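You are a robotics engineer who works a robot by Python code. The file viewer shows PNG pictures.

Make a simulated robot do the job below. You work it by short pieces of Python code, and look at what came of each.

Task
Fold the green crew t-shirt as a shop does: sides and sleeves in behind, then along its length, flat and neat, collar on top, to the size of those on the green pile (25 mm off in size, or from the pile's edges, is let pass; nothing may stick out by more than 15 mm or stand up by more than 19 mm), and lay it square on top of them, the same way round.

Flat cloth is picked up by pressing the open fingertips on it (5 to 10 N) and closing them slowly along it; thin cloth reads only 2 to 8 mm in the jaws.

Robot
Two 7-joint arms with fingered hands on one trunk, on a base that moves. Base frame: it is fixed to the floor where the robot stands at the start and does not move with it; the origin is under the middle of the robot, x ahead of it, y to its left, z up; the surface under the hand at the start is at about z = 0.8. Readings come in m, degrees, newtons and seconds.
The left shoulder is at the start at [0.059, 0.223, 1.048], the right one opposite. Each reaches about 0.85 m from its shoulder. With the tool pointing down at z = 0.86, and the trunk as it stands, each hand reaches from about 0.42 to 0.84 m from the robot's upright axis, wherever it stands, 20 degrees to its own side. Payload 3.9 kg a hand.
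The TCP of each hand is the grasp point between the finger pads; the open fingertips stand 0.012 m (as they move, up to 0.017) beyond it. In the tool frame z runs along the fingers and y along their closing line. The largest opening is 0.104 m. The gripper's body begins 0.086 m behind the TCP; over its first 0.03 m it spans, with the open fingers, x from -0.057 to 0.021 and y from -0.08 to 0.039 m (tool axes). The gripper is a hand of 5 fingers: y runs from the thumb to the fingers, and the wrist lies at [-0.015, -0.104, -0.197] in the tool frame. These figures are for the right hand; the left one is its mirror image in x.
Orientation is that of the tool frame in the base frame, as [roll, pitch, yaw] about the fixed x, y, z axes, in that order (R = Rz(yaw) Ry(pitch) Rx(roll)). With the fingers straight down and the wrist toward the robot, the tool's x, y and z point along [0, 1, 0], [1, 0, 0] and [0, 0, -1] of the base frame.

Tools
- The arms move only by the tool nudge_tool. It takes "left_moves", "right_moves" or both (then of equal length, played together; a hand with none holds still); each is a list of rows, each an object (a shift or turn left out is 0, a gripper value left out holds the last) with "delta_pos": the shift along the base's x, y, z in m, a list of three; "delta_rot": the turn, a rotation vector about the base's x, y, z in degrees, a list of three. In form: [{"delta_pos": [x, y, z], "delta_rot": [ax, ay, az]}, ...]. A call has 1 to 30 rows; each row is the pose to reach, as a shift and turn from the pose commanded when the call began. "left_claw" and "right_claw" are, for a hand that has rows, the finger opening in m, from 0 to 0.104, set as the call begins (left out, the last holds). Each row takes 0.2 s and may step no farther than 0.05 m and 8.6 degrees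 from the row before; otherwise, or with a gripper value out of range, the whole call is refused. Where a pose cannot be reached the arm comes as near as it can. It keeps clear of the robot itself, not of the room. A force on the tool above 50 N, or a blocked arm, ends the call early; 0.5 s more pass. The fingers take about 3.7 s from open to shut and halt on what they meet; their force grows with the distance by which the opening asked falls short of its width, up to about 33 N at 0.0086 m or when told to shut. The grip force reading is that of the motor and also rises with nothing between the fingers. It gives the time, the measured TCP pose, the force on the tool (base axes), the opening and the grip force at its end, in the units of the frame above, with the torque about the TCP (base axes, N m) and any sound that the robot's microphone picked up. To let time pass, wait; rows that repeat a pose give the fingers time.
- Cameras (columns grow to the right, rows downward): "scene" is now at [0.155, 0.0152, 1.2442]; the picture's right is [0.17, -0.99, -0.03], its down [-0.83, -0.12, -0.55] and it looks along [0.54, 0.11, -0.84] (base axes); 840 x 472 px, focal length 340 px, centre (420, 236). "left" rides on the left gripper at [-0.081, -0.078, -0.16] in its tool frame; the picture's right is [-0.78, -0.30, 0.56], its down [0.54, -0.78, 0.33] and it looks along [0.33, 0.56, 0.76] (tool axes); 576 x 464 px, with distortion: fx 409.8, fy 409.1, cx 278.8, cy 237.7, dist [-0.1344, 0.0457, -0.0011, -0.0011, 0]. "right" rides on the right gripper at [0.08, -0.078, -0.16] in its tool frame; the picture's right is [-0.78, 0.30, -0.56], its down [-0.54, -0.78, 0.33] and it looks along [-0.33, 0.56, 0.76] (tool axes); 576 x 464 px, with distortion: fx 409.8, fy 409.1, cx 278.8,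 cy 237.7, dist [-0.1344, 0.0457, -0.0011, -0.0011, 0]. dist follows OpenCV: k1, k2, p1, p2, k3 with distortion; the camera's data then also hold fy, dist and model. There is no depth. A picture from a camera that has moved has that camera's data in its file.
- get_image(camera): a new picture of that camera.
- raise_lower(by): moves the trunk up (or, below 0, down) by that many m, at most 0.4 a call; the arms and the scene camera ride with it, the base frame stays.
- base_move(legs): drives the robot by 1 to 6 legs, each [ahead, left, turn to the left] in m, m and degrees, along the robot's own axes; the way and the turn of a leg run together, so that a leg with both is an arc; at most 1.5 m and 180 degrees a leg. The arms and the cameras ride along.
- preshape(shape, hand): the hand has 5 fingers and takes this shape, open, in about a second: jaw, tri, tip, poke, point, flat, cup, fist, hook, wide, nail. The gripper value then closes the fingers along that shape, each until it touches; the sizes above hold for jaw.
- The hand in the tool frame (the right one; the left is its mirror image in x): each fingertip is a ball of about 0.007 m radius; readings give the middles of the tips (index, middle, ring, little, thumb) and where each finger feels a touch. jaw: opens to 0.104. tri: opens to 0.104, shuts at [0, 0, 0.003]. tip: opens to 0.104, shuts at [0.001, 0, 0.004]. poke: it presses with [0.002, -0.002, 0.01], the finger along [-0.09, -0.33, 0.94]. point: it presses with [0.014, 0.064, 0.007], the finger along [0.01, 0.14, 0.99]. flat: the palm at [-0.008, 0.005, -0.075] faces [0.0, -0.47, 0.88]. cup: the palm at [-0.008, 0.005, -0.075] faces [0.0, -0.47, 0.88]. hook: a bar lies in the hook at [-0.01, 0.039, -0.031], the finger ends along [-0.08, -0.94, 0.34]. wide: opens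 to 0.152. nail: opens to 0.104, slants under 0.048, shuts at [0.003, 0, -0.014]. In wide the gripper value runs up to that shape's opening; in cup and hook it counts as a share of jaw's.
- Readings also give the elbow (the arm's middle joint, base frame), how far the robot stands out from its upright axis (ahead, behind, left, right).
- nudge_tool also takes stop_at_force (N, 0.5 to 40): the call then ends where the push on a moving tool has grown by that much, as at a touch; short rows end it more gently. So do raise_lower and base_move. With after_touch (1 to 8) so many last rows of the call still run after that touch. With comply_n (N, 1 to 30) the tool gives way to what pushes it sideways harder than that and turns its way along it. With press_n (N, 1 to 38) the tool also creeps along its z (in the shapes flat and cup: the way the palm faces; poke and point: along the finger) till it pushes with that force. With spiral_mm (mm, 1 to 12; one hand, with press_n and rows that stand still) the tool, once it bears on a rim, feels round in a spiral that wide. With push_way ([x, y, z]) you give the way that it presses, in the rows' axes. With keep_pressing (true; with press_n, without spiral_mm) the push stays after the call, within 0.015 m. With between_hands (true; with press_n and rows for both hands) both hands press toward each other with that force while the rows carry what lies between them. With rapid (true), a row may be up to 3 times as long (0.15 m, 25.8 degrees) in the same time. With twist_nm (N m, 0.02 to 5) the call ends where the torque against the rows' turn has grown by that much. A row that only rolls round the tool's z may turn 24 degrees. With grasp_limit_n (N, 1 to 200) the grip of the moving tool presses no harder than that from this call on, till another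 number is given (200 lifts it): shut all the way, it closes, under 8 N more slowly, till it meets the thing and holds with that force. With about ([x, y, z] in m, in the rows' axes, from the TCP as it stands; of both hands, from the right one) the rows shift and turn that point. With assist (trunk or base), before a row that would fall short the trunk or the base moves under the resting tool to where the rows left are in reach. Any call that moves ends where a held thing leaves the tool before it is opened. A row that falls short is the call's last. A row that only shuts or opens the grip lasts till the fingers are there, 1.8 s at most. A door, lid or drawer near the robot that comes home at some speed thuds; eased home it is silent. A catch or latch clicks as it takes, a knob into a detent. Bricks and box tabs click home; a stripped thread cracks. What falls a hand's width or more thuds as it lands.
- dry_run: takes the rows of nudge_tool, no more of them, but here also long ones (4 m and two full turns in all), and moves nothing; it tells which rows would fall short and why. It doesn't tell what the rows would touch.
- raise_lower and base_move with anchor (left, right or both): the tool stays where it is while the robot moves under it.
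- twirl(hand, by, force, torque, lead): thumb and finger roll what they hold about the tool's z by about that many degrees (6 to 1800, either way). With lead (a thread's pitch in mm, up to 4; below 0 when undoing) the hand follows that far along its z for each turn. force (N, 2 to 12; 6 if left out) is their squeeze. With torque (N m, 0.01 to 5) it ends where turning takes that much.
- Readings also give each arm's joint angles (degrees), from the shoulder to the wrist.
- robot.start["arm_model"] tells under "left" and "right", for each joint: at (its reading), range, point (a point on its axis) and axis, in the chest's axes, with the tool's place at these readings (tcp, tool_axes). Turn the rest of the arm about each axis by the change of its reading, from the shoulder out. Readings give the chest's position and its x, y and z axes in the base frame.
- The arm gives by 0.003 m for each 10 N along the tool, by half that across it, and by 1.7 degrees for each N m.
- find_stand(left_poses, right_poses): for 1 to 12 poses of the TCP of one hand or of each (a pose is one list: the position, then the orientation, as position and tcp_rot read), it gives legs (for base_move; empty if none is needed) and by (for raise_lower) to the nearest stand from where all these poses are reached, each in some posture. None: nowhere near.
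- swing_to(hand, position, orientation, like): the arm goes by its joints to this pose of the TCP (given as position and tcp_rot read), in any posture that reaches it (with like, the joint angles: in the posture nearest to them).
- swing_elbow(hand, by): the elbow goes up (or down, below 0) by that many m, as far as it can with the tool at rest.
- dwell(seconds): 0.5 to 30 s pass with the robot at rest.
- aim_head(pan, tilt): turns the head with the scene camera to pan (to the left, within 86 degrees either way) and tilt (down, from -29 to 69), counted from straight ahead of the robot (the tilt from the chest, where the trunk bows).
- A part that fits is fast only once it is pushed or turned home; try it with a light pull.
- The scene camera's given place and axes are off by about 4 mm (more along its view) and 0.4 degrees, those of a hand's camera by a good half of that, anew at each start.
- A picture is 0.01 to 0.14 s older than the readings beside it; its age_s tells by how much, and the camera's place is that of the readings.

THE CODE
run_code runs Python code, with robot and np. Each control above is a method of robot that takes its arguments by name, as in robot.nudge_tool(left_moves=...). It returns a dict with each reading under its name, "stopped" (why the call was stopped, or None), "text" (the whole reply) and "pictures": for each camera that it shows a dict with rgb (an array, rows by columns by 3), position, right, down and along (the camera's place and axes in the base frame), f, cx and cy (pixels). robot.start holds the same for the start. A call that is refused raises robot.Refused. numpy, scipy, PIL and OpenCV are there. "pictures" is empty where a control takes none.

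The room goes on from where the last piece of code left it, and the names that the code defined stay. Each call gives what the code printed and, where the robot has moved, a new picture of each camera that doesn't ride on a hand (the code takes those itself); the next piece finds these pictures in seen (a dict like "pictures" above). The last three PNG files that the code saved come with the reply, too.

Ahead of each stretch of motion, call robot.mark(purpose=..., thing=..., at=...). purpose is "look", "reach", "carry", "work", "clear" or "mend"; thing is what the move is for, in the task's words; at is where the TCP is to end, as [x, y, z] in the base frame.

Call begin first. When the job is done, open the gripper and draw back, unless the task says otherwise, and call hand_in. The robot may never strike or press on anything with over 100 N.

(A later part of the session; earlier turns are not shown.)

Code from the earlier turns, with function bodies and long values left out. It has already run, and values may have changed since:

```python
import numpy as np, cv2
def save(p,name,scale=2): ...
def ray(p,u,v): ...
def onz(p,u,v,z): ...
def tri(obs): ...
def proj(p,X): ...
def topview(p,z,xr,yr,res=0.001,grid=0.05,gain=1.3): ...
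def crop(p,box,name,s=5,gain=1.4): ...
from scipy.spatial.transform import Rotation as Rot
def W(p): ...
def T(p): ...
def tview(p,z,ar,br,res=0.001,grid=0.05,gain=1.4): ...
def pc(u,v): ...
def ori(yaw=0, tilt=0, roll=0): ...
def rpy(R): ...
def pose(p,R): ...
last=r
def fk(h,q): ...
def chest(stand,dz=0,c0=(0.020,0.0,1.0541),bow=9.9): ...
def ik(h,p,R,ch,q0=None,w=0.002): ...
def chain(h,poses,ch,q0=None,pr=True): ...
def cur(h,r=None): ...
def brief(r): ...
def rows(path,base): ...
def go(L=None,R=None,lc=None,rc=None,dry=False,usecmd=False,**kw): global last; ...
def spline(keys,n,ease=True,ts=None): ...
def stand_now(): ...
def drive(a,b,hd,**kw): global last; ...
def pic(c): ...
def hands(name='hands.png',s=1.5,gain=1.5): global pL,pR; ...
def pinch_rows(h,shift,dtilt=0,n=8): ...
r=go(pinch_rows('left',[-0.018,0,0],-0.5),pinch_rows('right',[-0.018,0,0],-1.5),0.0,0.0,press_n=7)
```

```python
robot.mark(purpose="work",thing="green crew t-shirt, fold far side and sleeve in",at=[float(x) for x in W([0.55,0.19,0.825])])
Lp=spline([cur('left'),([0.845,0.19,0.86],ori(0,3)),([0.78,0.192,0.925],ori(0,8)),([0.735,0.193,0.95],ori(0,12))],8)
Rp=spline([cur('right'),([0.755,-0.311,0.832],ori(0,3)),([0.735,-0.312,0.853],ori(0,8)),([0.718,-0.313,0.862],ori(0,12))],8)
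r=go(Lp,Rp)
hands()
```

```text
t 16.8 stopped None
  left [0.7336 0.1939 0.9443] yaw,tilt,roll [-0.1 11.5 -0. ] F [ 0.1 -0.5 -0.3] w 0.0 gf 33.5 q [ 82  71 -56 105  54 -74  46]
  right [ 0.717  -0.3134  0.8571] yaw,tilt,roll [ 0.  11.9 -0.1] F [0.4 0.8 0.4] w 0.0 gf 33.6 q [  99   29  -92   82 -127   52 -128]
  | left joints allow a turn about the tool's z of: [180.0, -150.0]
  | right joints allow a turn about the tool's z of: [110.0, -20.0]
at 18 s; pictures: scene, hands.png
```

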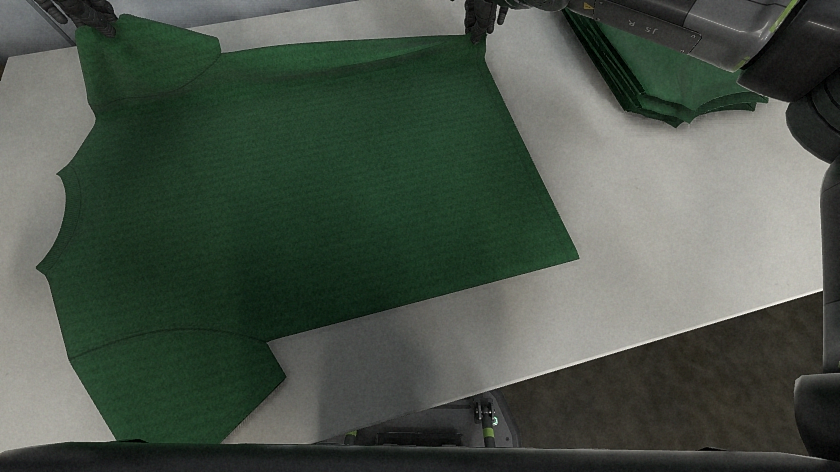

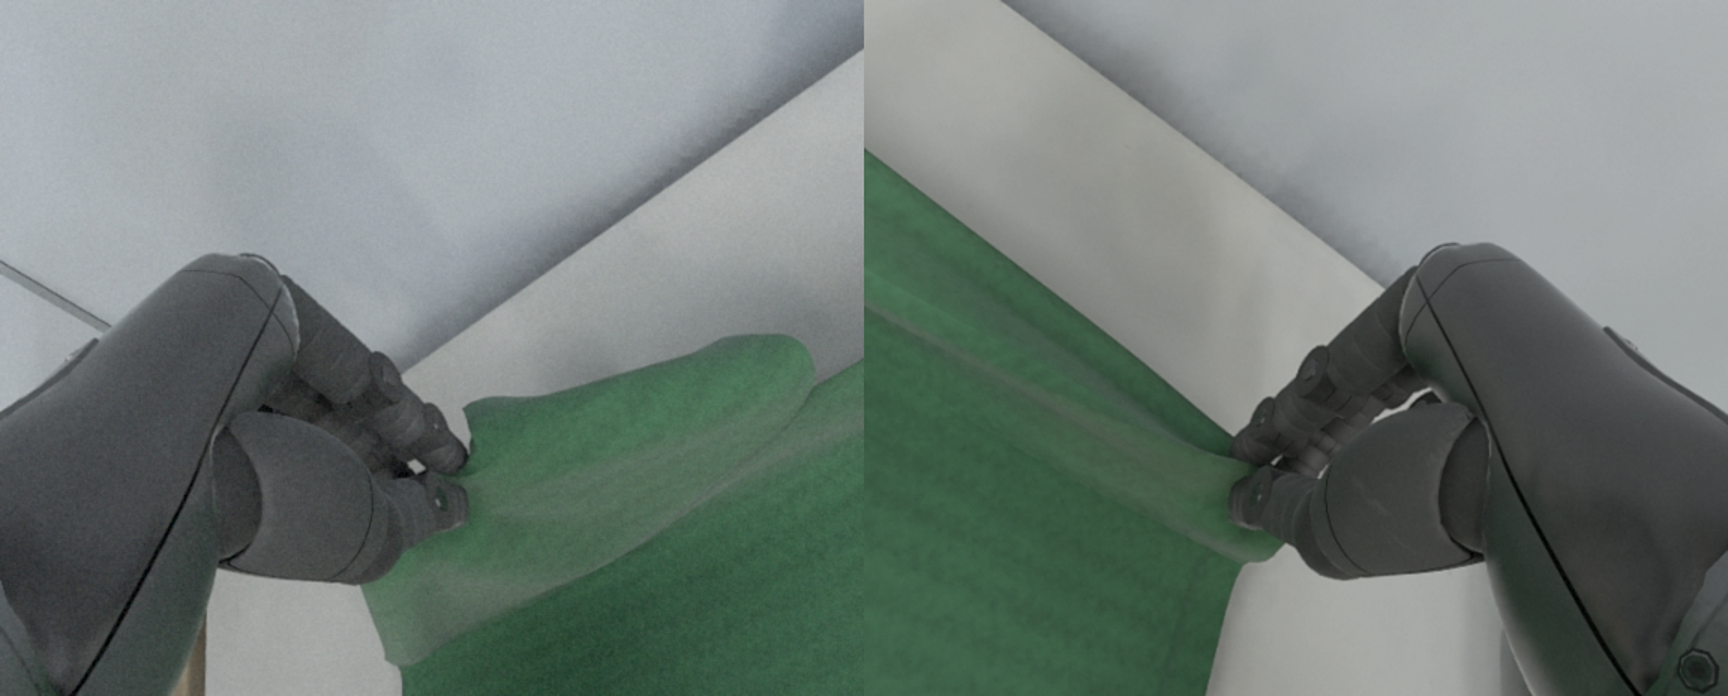

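```python
p5=pic('scene')
crop(p5,(40,0,300,140),'c1.png',6,1.9)
crop(p5,(260,0,520,140),'c2.png',6,1.9)
```

```text
at 18 s; pictures: c1.png, c2.png
```

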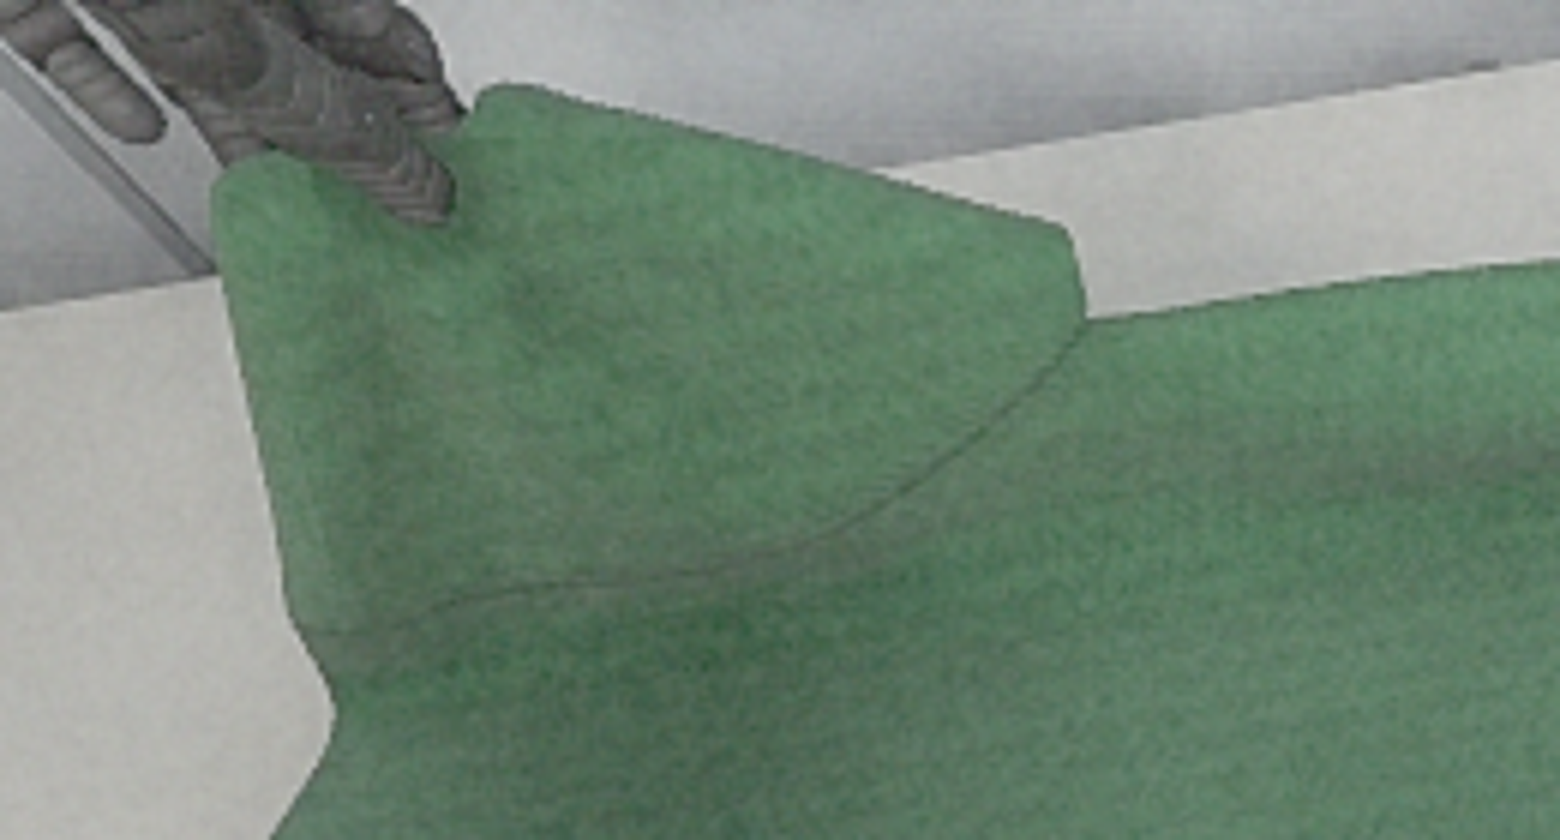

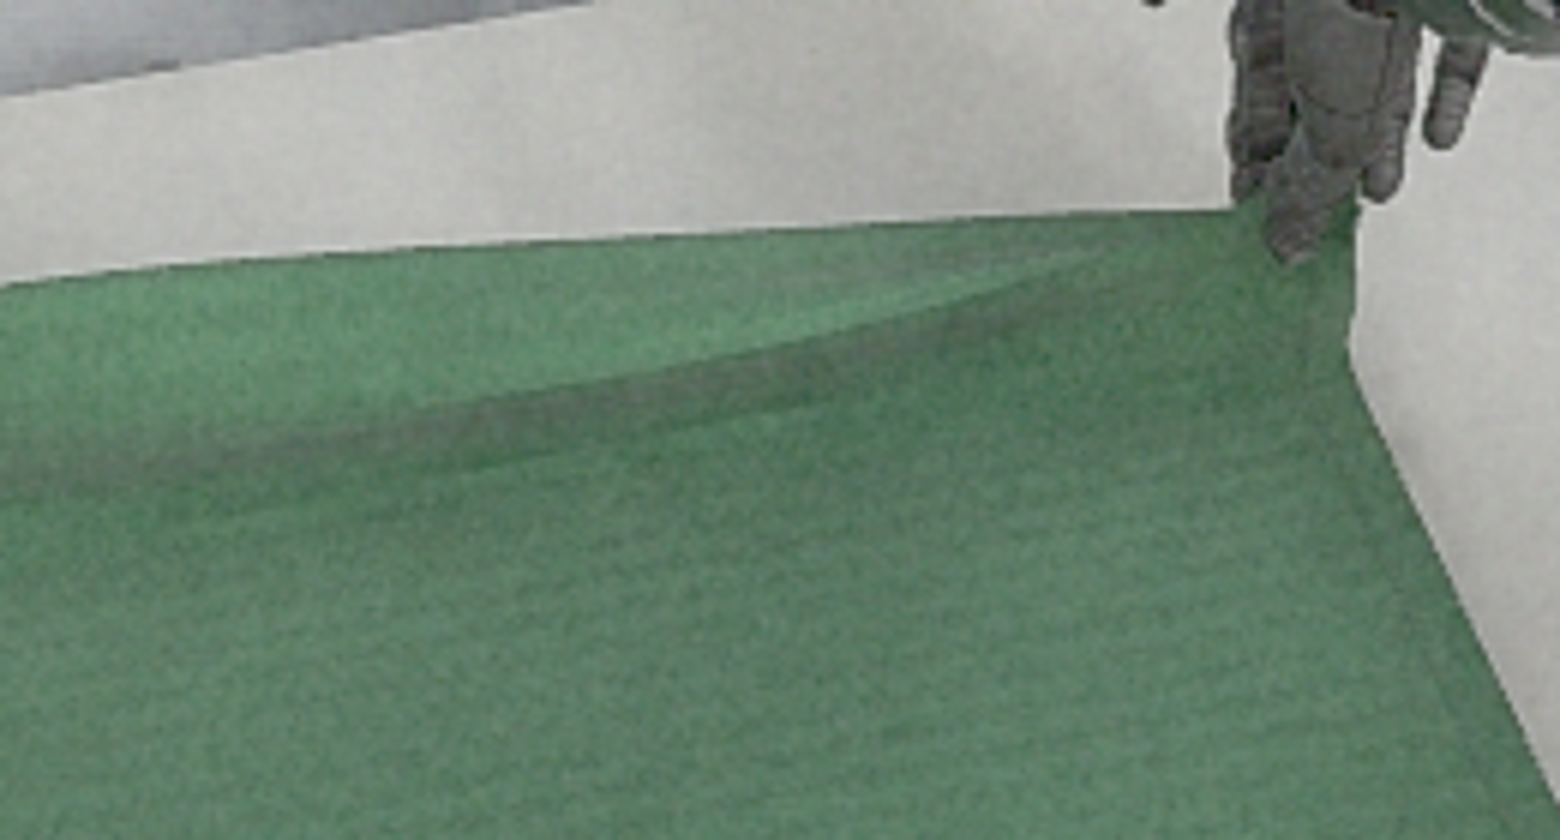

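```python
X,res=tri([(p5,221.2-.5,53.3-.5),(pL,817/1.5,383/1.5)]);print('armpit',T(X),res)
Lp=spline([cur('left'),([0.68,0.198,0.965],ori(0,17)),([0.62,0.199,0.94],ori(0,20)),([0.585,0.198,0.895],ori(0,18))],8)
Rp=spline([cur('right'),([0.70,-0.316,0.868],ori(0,20)),([0.68,-0.317,0.862],ori(0,27)),([0.668,-0.317,0.848],ori(0,32))],8)
go(Lp,Rp,dry=True)
r=go(Lp,Rp)
hands()
p5=pic('scene');crop(p5,(20,0,560,200),'c1.png',3,1.9)
```

```text
armpit [0.7305 0.0778 0.8809] [np.float64(0.0030278916327041183), np.float64(0.003027891632704187)]
right hand would fall short: row 8 (row 8: joint 5 at its end (1 is at the shoulder); short by 0.006 m and 2.0 degrees; another posture of the arm reaches the last pose; with assist the robot looks for a place from which the rows are in reach)
left fingertips at the last pose, as now bent (base frame): [[0.544, 0.299, 0.892], [0.536, 0.317, 0.891], [0.533, 0.331, 0.894], [0.527, 0.345, 0.907], [0.531, 0.303, 0.889]]
right fingertips at the last pose, as now bent (base frame): [[0.721, -0.179, 0.846], [0.725, -0.196, 0.846], [0.721, -0.213, 0.847], [0.719, -0.229, 0.859], [0.71, -0.187, 0.84]]
t 19.7 stopped None
  left [0.5851 0.1981 0.8953] yaw,tilt,roll [ 0.2 17.9 -0.2] F [-0.  -0.6 -0.2] w 0.0 gf 33.4 q [ 77  97 -68 141  40 -64  74]
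  right [ 0.6714 -0.3172  0.8522] yaw,tilt,roll [ 0.2 30.4 -0.2] F [0.1 0.8 0.5] w 0.0 gf 33.1 q [  75   39  -72  104 -164   54 -117]
  | right hand out of reach, approached as far as the arm can: row 8 (row 8: joint 5 at its end (1 is at the shoulder); short by 0.006 m and 2.0 degrees)
  | left joints allow a turn about the tool's z of: [240.0, -50.0]
  | right joints allow a turn about the tool's z of: [0.0, -40.0]
at 20 s; pictures: scene, hands.png, c1.png
```

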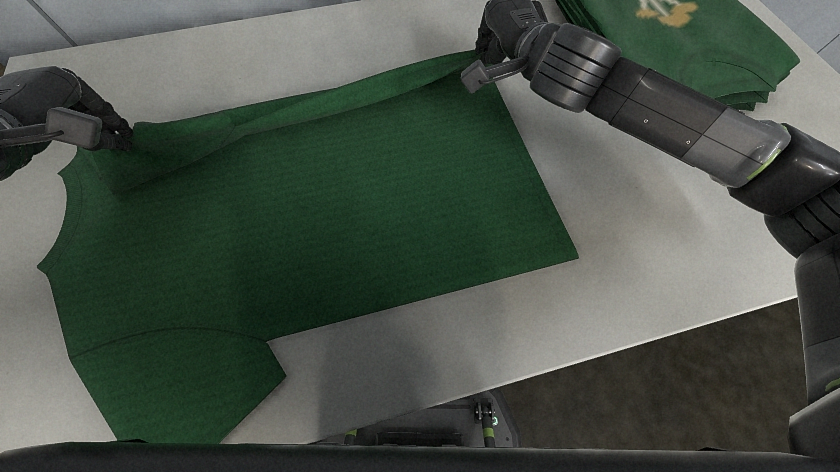

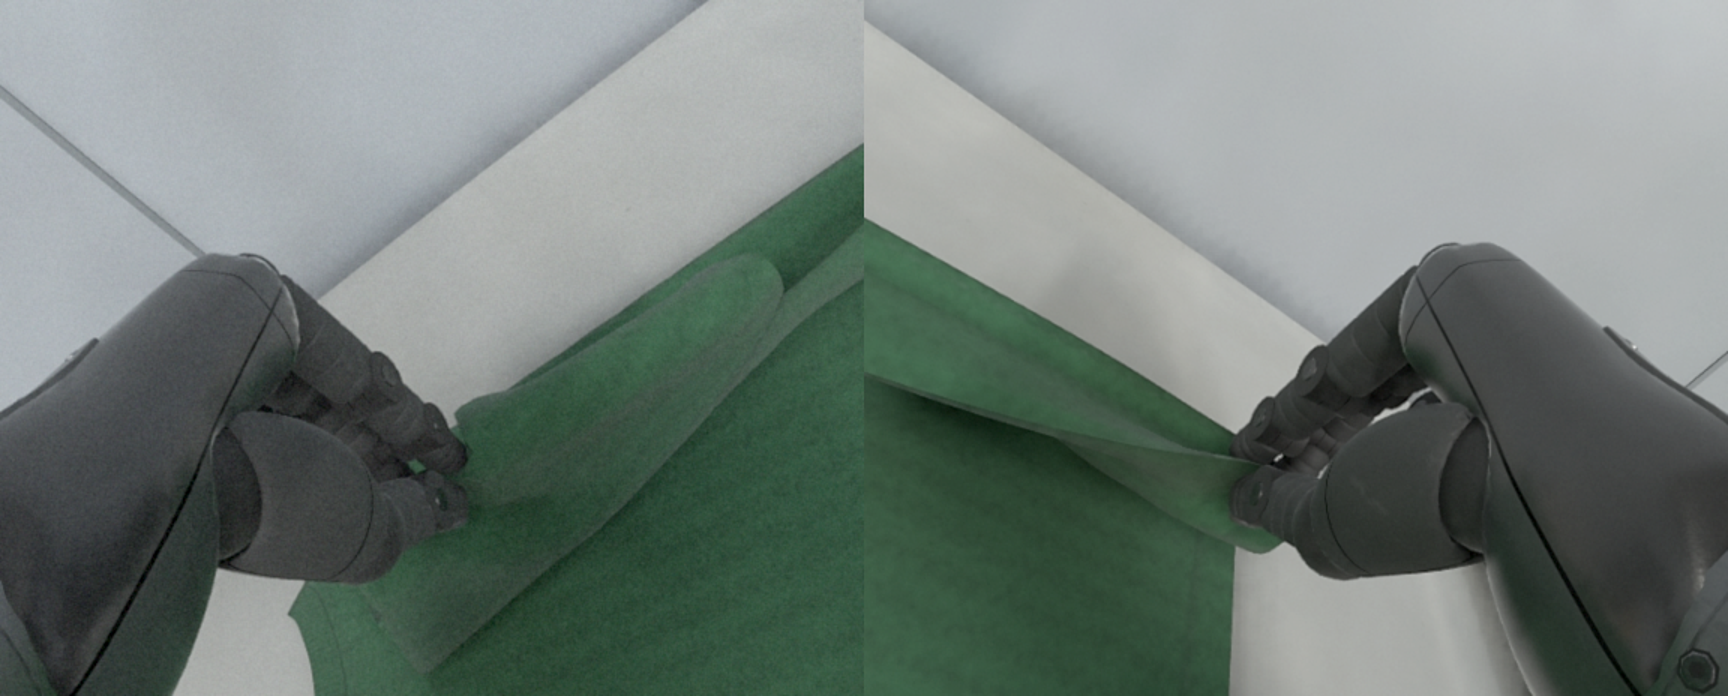

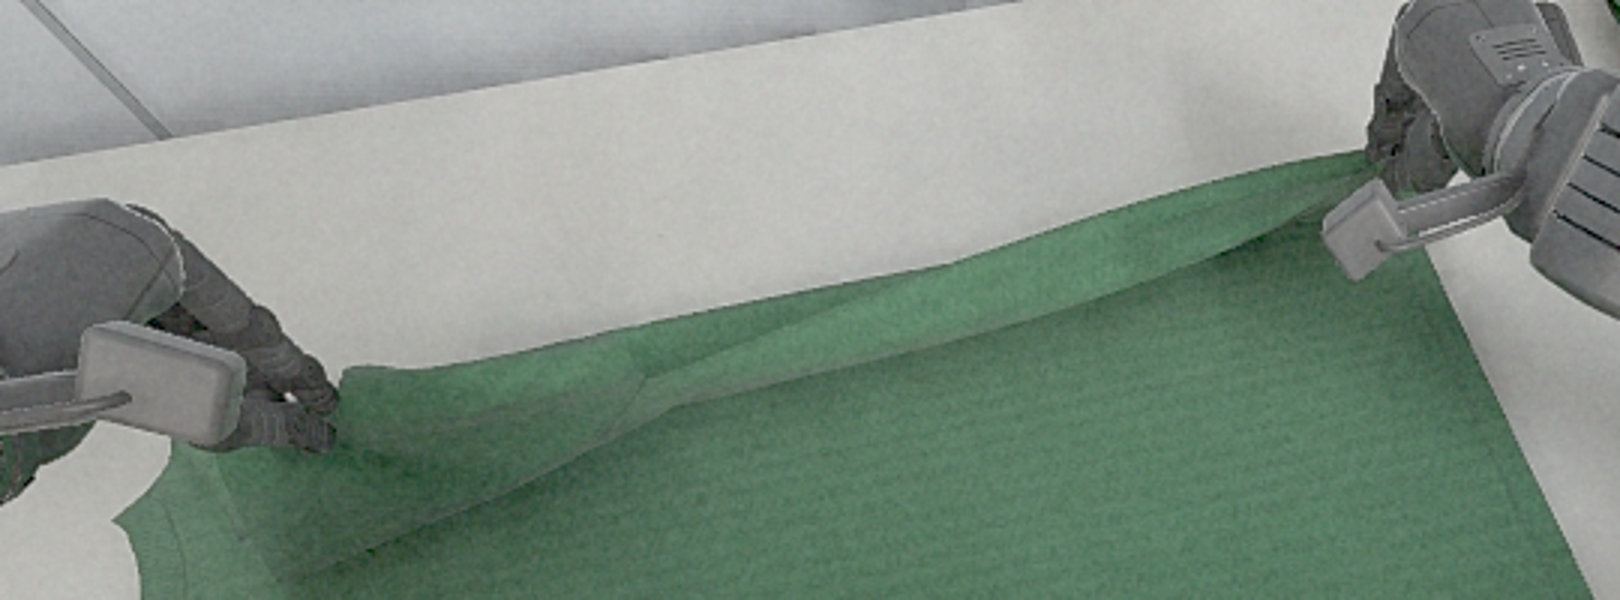

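```python
X,res=tri([(p5,20+290/3-.33,590/3-.33),(pL,430/1.5,675/1.5)]);print('bend',T(X),res)
X,res=tri([(p5,20+648/3-.33,378/3-.33),(pL,783/1.5,293/1.5)]);print('armpit',T(X),res)
X,res=tri([(p5,20+346/3-.33,370/3-.33),(pL,457/1.5,410/1.5)]);print('cuff',T(X),res)
for u,v in [(440,370),(650,325),(950,262)]: print('fold',T(onz(p5,20+u/3,v/3,0.81)))
for u,v in [(520,380),(700,258),(860,146)]: print('foldL',T(onz(pL,u/1.5,v/1.5,0.81)))
crop(p5,(40,90,300,220),'c1.png',6,2.2)
crop(pL,(160,80,576,464),'c2.png',3,2.0)
crop(pR,(0,100,400,464),'c3.png',3,2.0)
```

```text
bend [0.5576 0.254  0.8242] [np.float64(0.002203837429368192), np.float64(0.0022038374293680794)]
armpit [0.617  0.0751 0.8474] [np.float64(0.0021119248750834803), np.float64(0.0021119248750834955)]
cuff [0.6271 0.1945 0.8748] [np.float64(0.0024849972347371356), np.float64(0.002484997234737279)]
fold [0.6924 0.1985 0.81  ]
fold [0.6963 0.0887 0.81  ]
fold [ 0.7011 -0.0776  0.81  ]
foldL [0.6876 0.1883 0.81  ]
foldL [0.6919 0.0831 0.81  ]
foldL [ 0.6962 -0.0025  0.81  ]
at 20 s; pictures: c1.png, c2.png, c3.png
```

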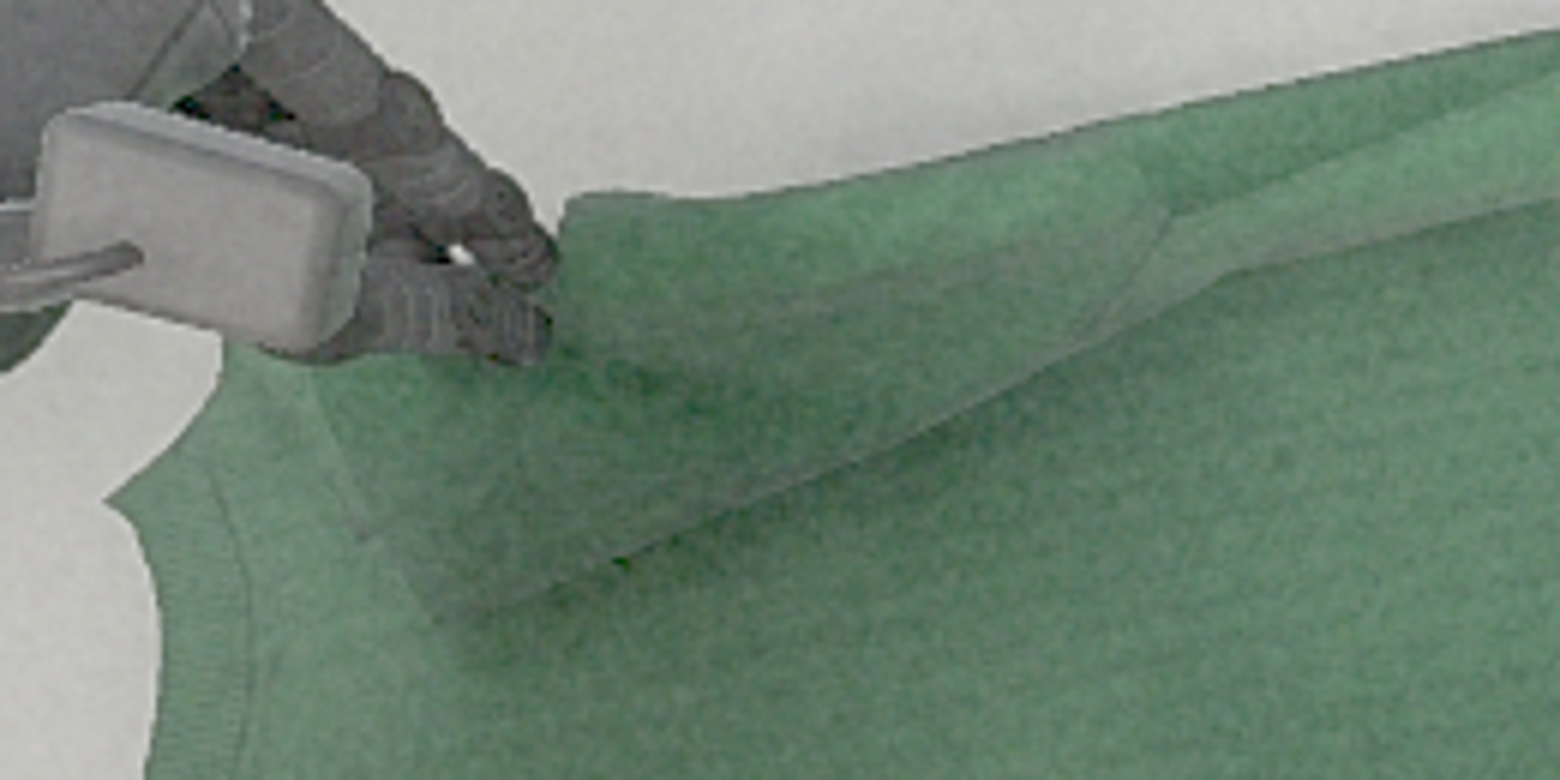

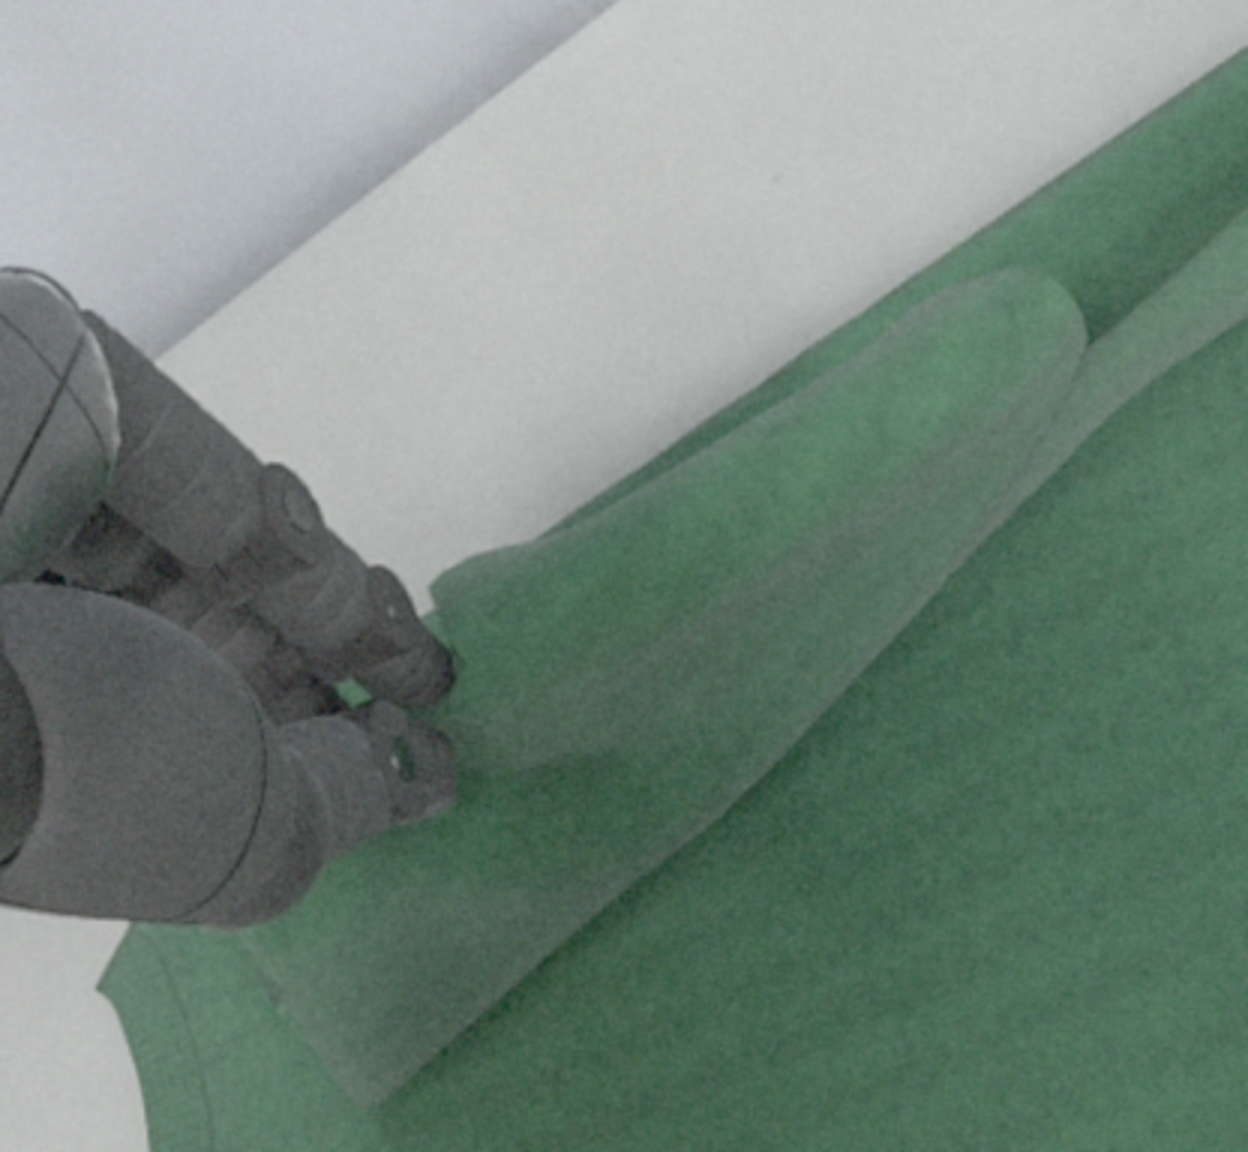

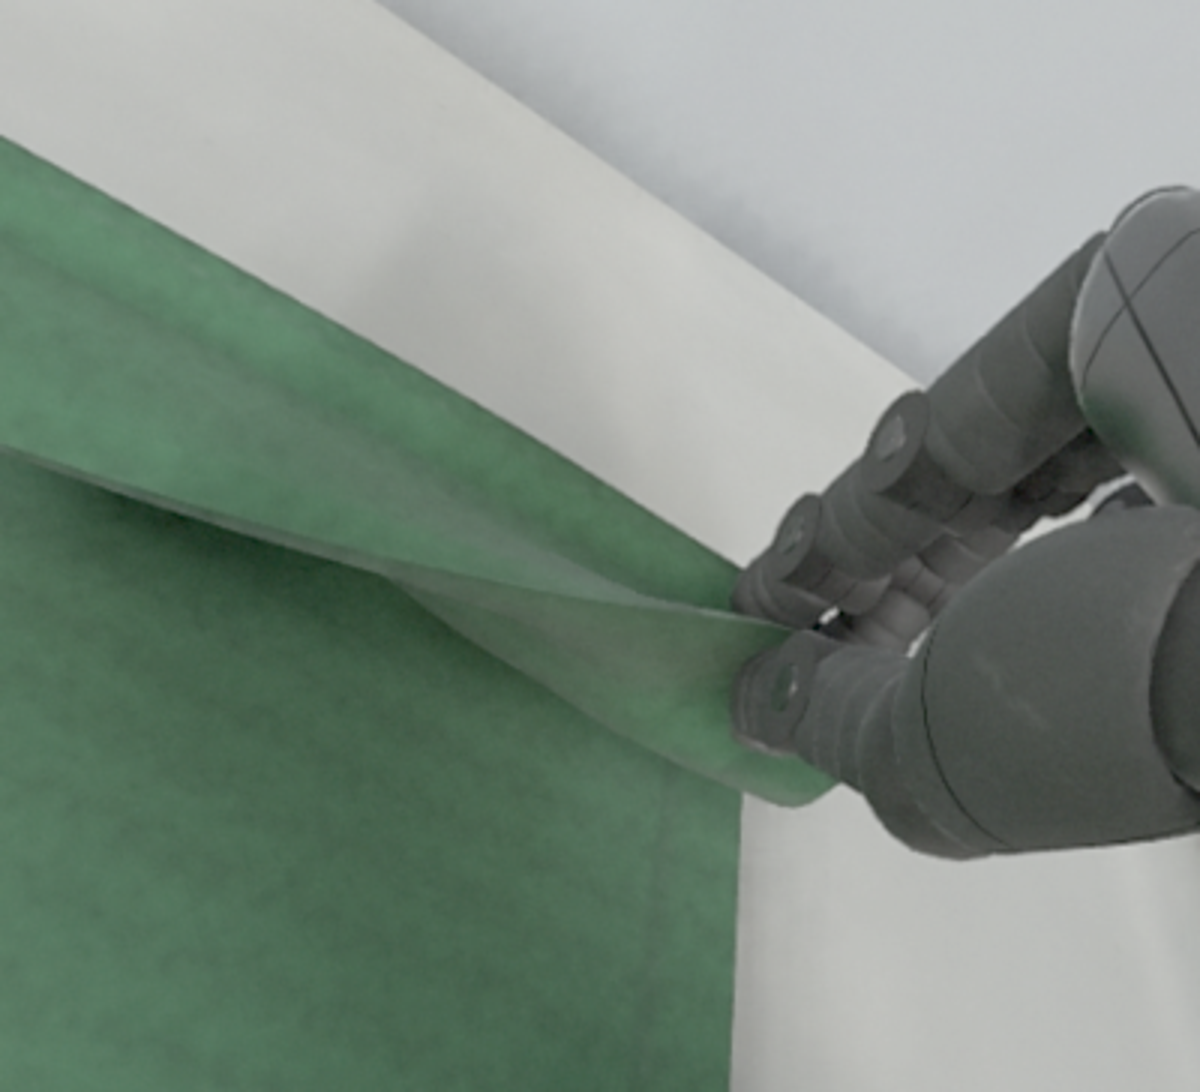

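```python
robot.mark(purpose="mend",thing="green crew t-shirt, set the far fold line farther out",at=[float(x) for x in W([0.62,0.198,0.90])])
L1=spline([cur('left'),([0.65,0.198,0.958],ori(0,22)),([0.715,0.198,0.988],ori(0,25))],6)
L2=spline([L1[-1],([0.67,0.20,0.953],ori(0,25)),([0.62,0.202,0.903],ori(0,22))],7)
go(L1+L2,None,dry=True)
r=go(L1+L2,None)
hands()
p5=pic('scene');crop(p5,(20,0,560,200),'c1.png',3,1.9)
```

```text
every row is in reach
left fingertips at the last pose, as now bent (base frame): [[0.578, 0.309, 0.9], [0.57, 0.327, 0.899], [0.566, 0.342, 0.902], [0.56, 0.356, 0.914], [0.565, 0.314, 0.896]]
t 23.4 stopped None
  left [0.6198 0.2021 0.9032] yaw,tilt,roll [-0.1 21.8  0.3] F [ 0.3 -0.3 -0.1] w 0.0 gf 33.1 q [ 72  94 -64 137  35 -62  74]
  right [ 0.6714 -0.3172  0.8523] yaw,tilt,roll [ 0.3 30.4 -0.1] F [0.3 0.5 0.7] w 0.0 gf 33.1 q [  75   39  -72  105 -164   54 -117]
  | left joints allow a turn about the tool's z of: [230.0, -100.0]
at 24 s; pictures: scene, hands.png, c1.png
```

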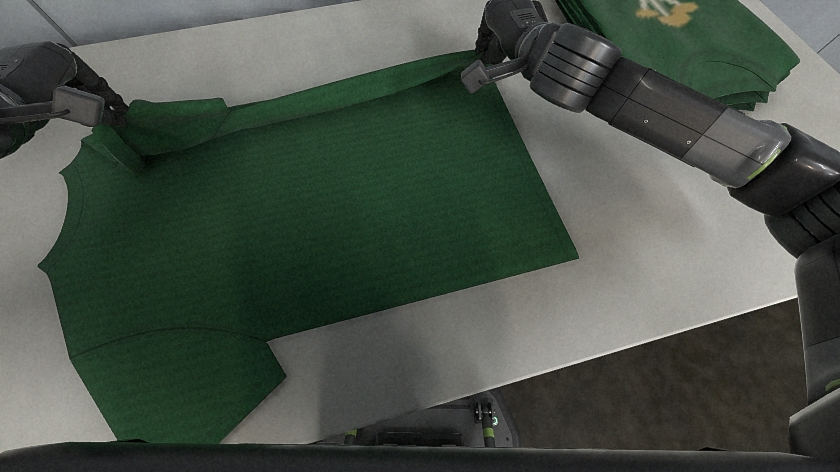

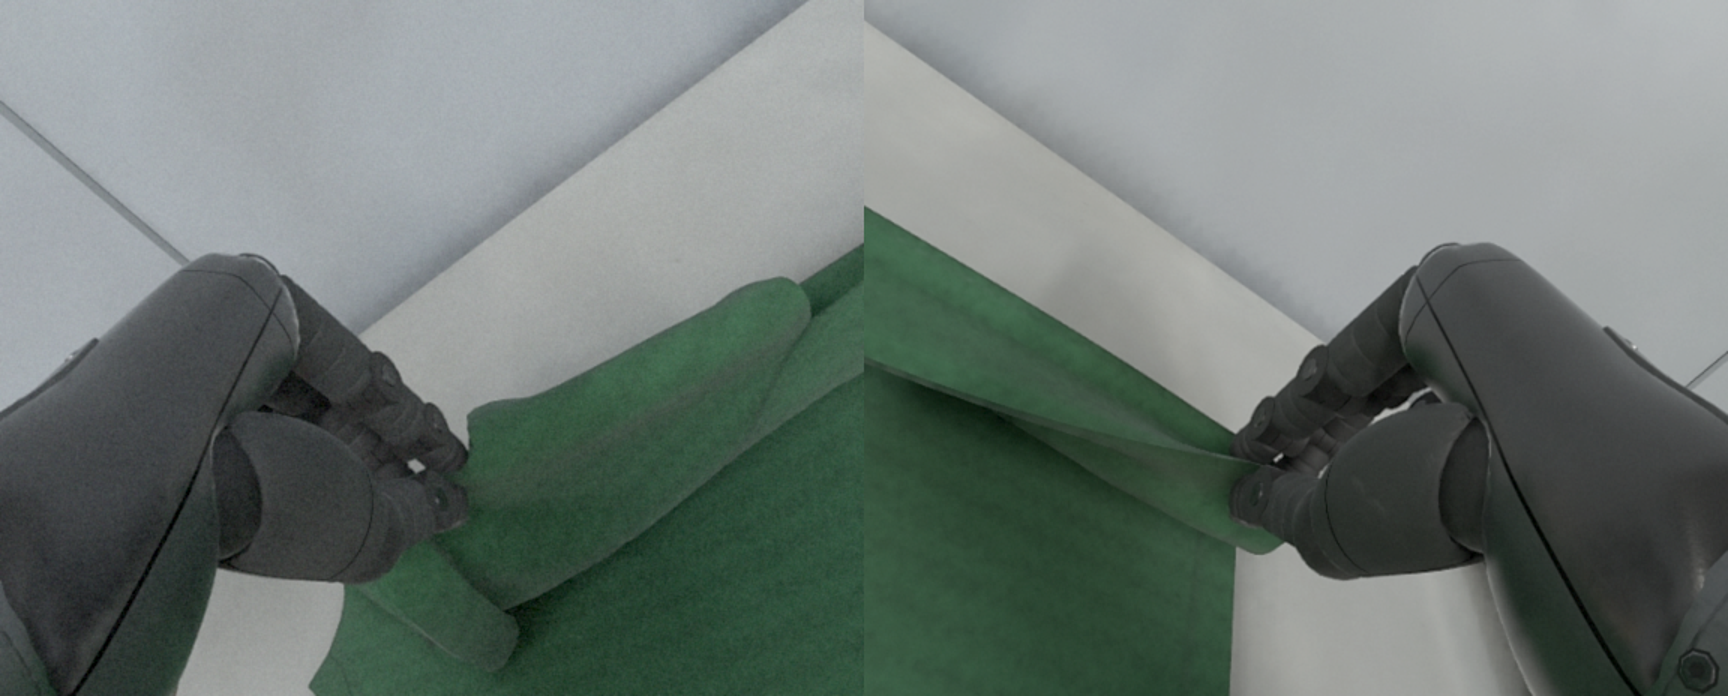

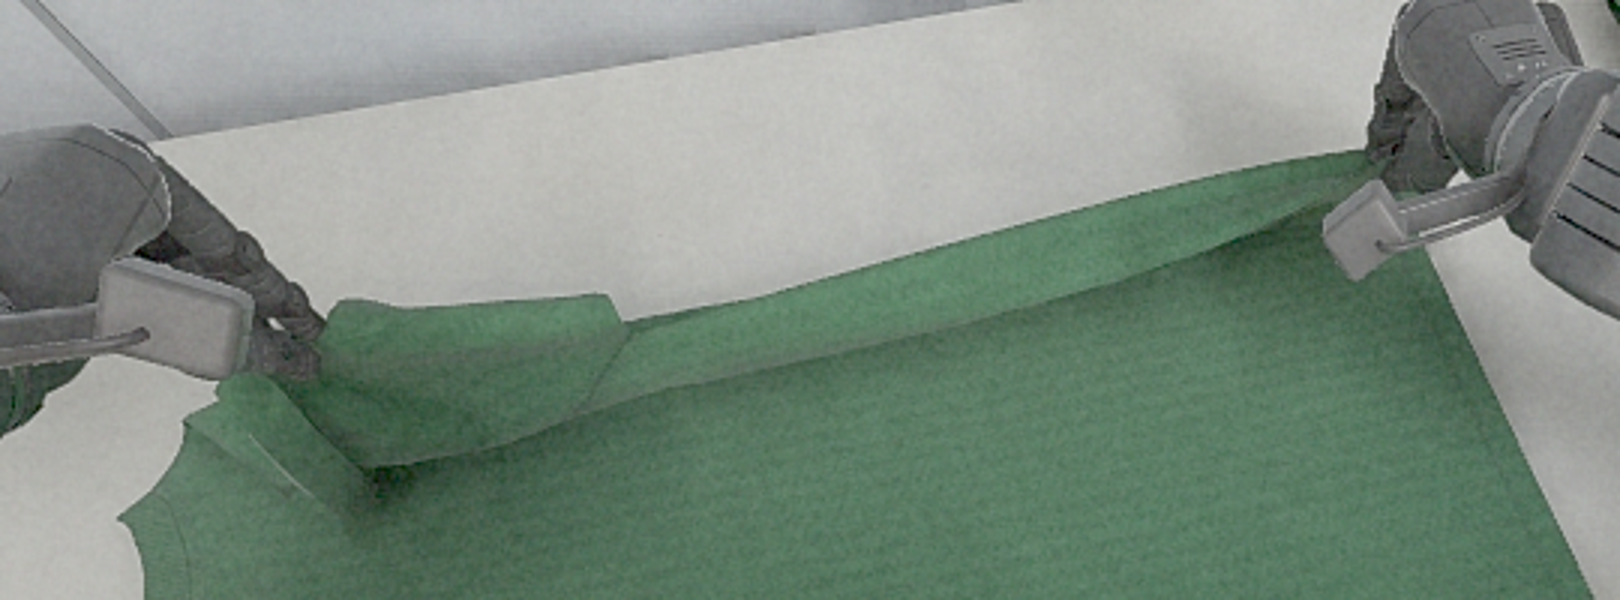

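```python
ch=chest((-0.17,-0.09,0))
chain('left',[(cur('left')),([0.52,0.19,0.83],ori(0,40)),([0.46,0.19,0.83],ori(0,10)),([0.235,0.19,0.81],ori())],ch,last['left_joint angles'])
chain('right',[(cur('right')),([0.635,-0.315,0.83],ori(0,40)),([0.58,-0.315,0.83],ori(0,10)),([0.345,-0.315,0.81],ori())],ch,last['right_joint angles'])
robot.mark(purpose="work",thing="green crew t-shirt, fold far side and sleeve in",at=[float(x) for x in W([0.52,0.19,0.83])])
r=drive(-0.16,-0.09,0,anchor='both')
r=robot.aim_head(pan=0,tilt=44); last=r
hands()
```

```text
left [0.62  0.202 0.903] err 0.0mm 0.0deg [ 90  35 -69  59  49 -45  30] elbow [0.16 0.31 1.01]
left [0.52 0.19 0.83] err 0.0mm 0.0deg [ 53  47 -47  96   1 -40  62] elbow [0.06 0.36 0.89]
left [0.46 0.19 0.83] err 0.0mm 0.0deg [ 65  49 -48  98  41 -68  40] elbow [0.08 0.37 0.93]
left [0.235 0.19  0.81 ] err 0.0mm 0.0deg [ 54  79 -51 139  48 -73  62] elbow [-0.05  0.45  1.  ]
right [ 0.671 -0.317  0.852] err 0.0mm 0.0deg [  86   22  -72   44 -148   29 -136] elbow [ 0.19 -0.42  0.98]
right [ 0.635 -0.315  0.83 ] err 4.9mm 5.0deg [  59   15  -19   61 -163   30 -171] elbow [ 0.14 -0.39  0.85]
right [ 0.58  -0.315  0.83 ] err 0.0mm 0.0deg [  67   14  -22   64 -162   70 -167] elbow [ 0.17 -0.39  0.89]
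right [ 0.345 -0.315  0.81 ] err 0.0mm 0.0deg [  40   25  -15  119 -157  104 -155] elbow [ 0.06 -0.45  0.8 ]
leg [-0.21948917192881973, -0.08852047145514211, 14.700000000000001]
t 29.6 stopped None
  left [0.6208 0.2023 0.9027] yaw,tilt,roll [ 0.3 22.3  0. ] F [ 0.1 -0.7 -0.1] w 0.0 gf 33.1 q [ 87  41 -66  65  48 -46  30]
  right [ 0.6715 -0.3169  0.8526] yaw,tilt,roll [ 0.3 30.4 -0.1] F [0.2 0.6 0.5] w 0.0 gf 33.1 q [  85   24  -72   54 -155   36 -128]
stand (np.float64(-0.15868889149160292), np.float64(-0.11622330109391263), -0.20000000000000107)
at 31 s; pictures: scene, hands.png
```

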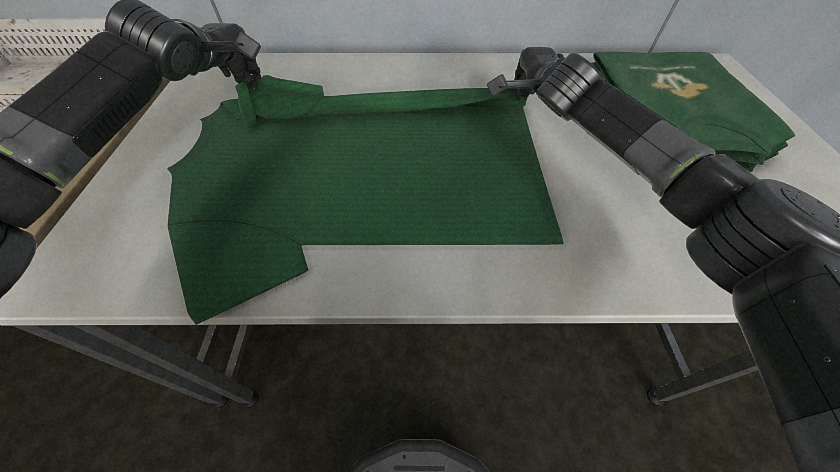

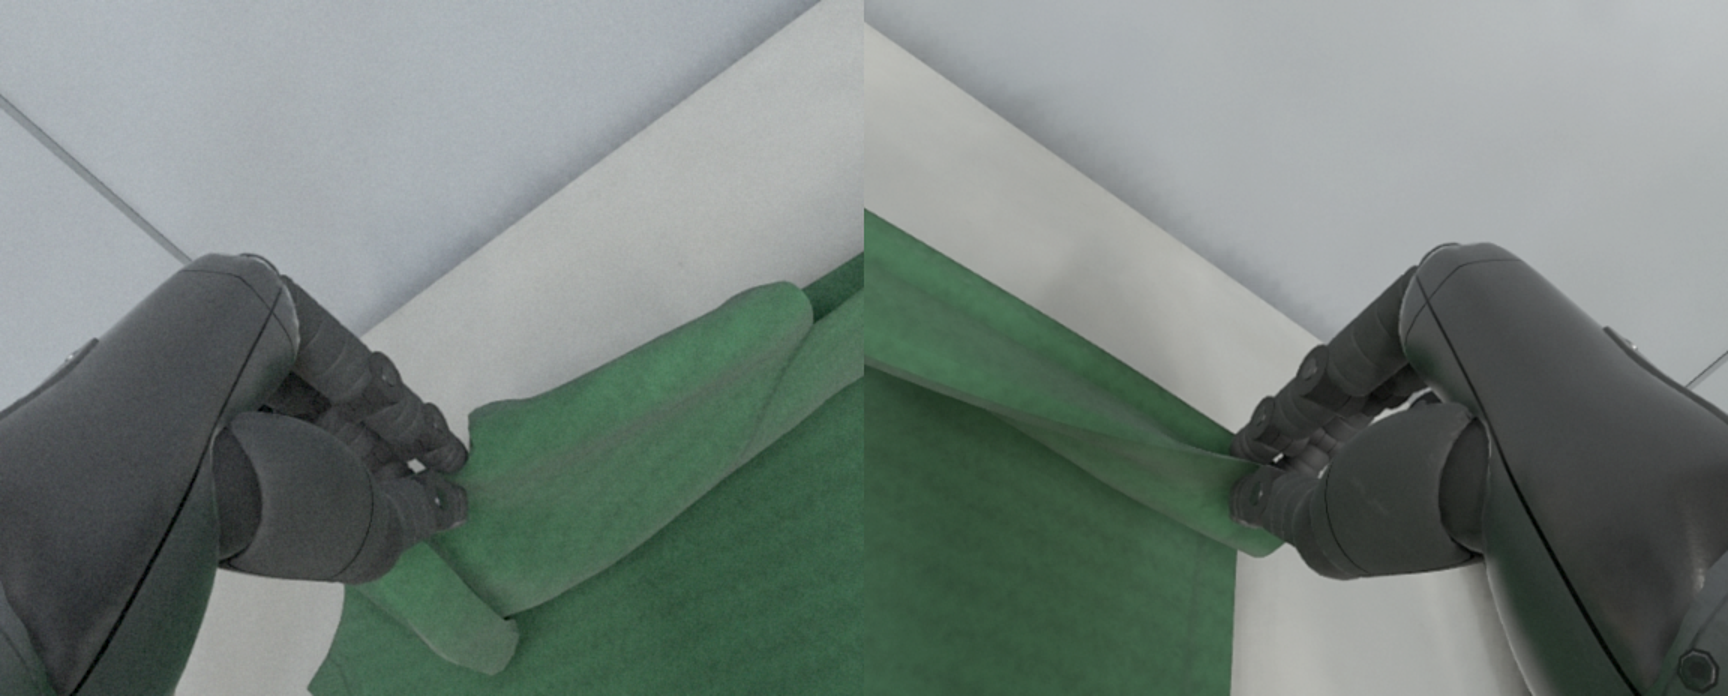

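```python
def drive(a,b,hd,**kw):
    global last
    a0,b0,h0=stand_now(); h=np.radians(h0); d=np.array([a-a0,b-b0]); th=np.radians(hd-h0)
    v=np.array([d[0]*np.cos(h)+d[1]*np.sin(h),-d[0]*np.sin(h)+d[1]*np.cos(h)])
    if abs(th)>1e-4:
        V=np.array([[np.sin(th),-(1-np.cos(th))],[1-np.cos(th),np.sin(th)]])/th
        v=np.linalg.solve(V,v)
    leg=[float(v[0]),float(v[1]),float(hd-h0)]
    print('leg',leg)
    r=robot.base_move(legs=[leg],**kw); last=r; brief(r); print('stand',stand_now()); return r
Lp=spline([cur('left'),([0.575,0.196,0.868],ori(0,32)),([0.525,0.190,0.843],ori(0,42))],8)
Rp=spline([cur('right'),([0.658,-0.319,0.845],ori(0,31)),([0.643,-0.321,0.836],ori(0,32))],8)
d=go(Lp,Rp,dry=True)
if 'every row' in d['text']:
    r=go(Lp,Rp)
    hands()
    p5=pic('scene');crop(p5,(160,40,560,200),'c1.png',4,1.9)
```

```text
every row is in reach
left fingertips at the last pose, as now bent (base frame): [[0.487, 0.28, 0.842], [0.48, 0.298, 0.84], [0.475, 0.312, 0.842], [0.465, 0.325, 0.853], [0.476, 0.285, 0.835]]
right fingertips at the last pose, as now bent (base frame): [[0.697, -0.186, 0.835], [0.7, -0.204, 0.835], [0.697, -0.221, 0.835], [0.695, -0.238, 0.847], [0.686, -0.196, 0.828]]
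t 33.1 stopped None
  left [0.5247 0.1897 0.8433] yaw,tilt,roll [ 0.3 41.9 -0.1] F [ 0.3 -0.6  0. ] w 0.0 gf 32.9 q [ 56  55 -53 100  -2 -38  72]
  right [ 0.6431 -0.3208  0.8361] yaw,tilt,roll [ 0.2 31.9 -0.2] F [0.6 1.  0.5] w 0.0 gf 33.1 q [  80   29  -71   65 -163   38 -120]
  | left joints allow a turn about the tool's z of: [320.0, -220.0]
  | right joints allow a turn about the tool's z of: [0.0, -20.0]
at 33 s; pictures: scene, hands.png, c1.png
```

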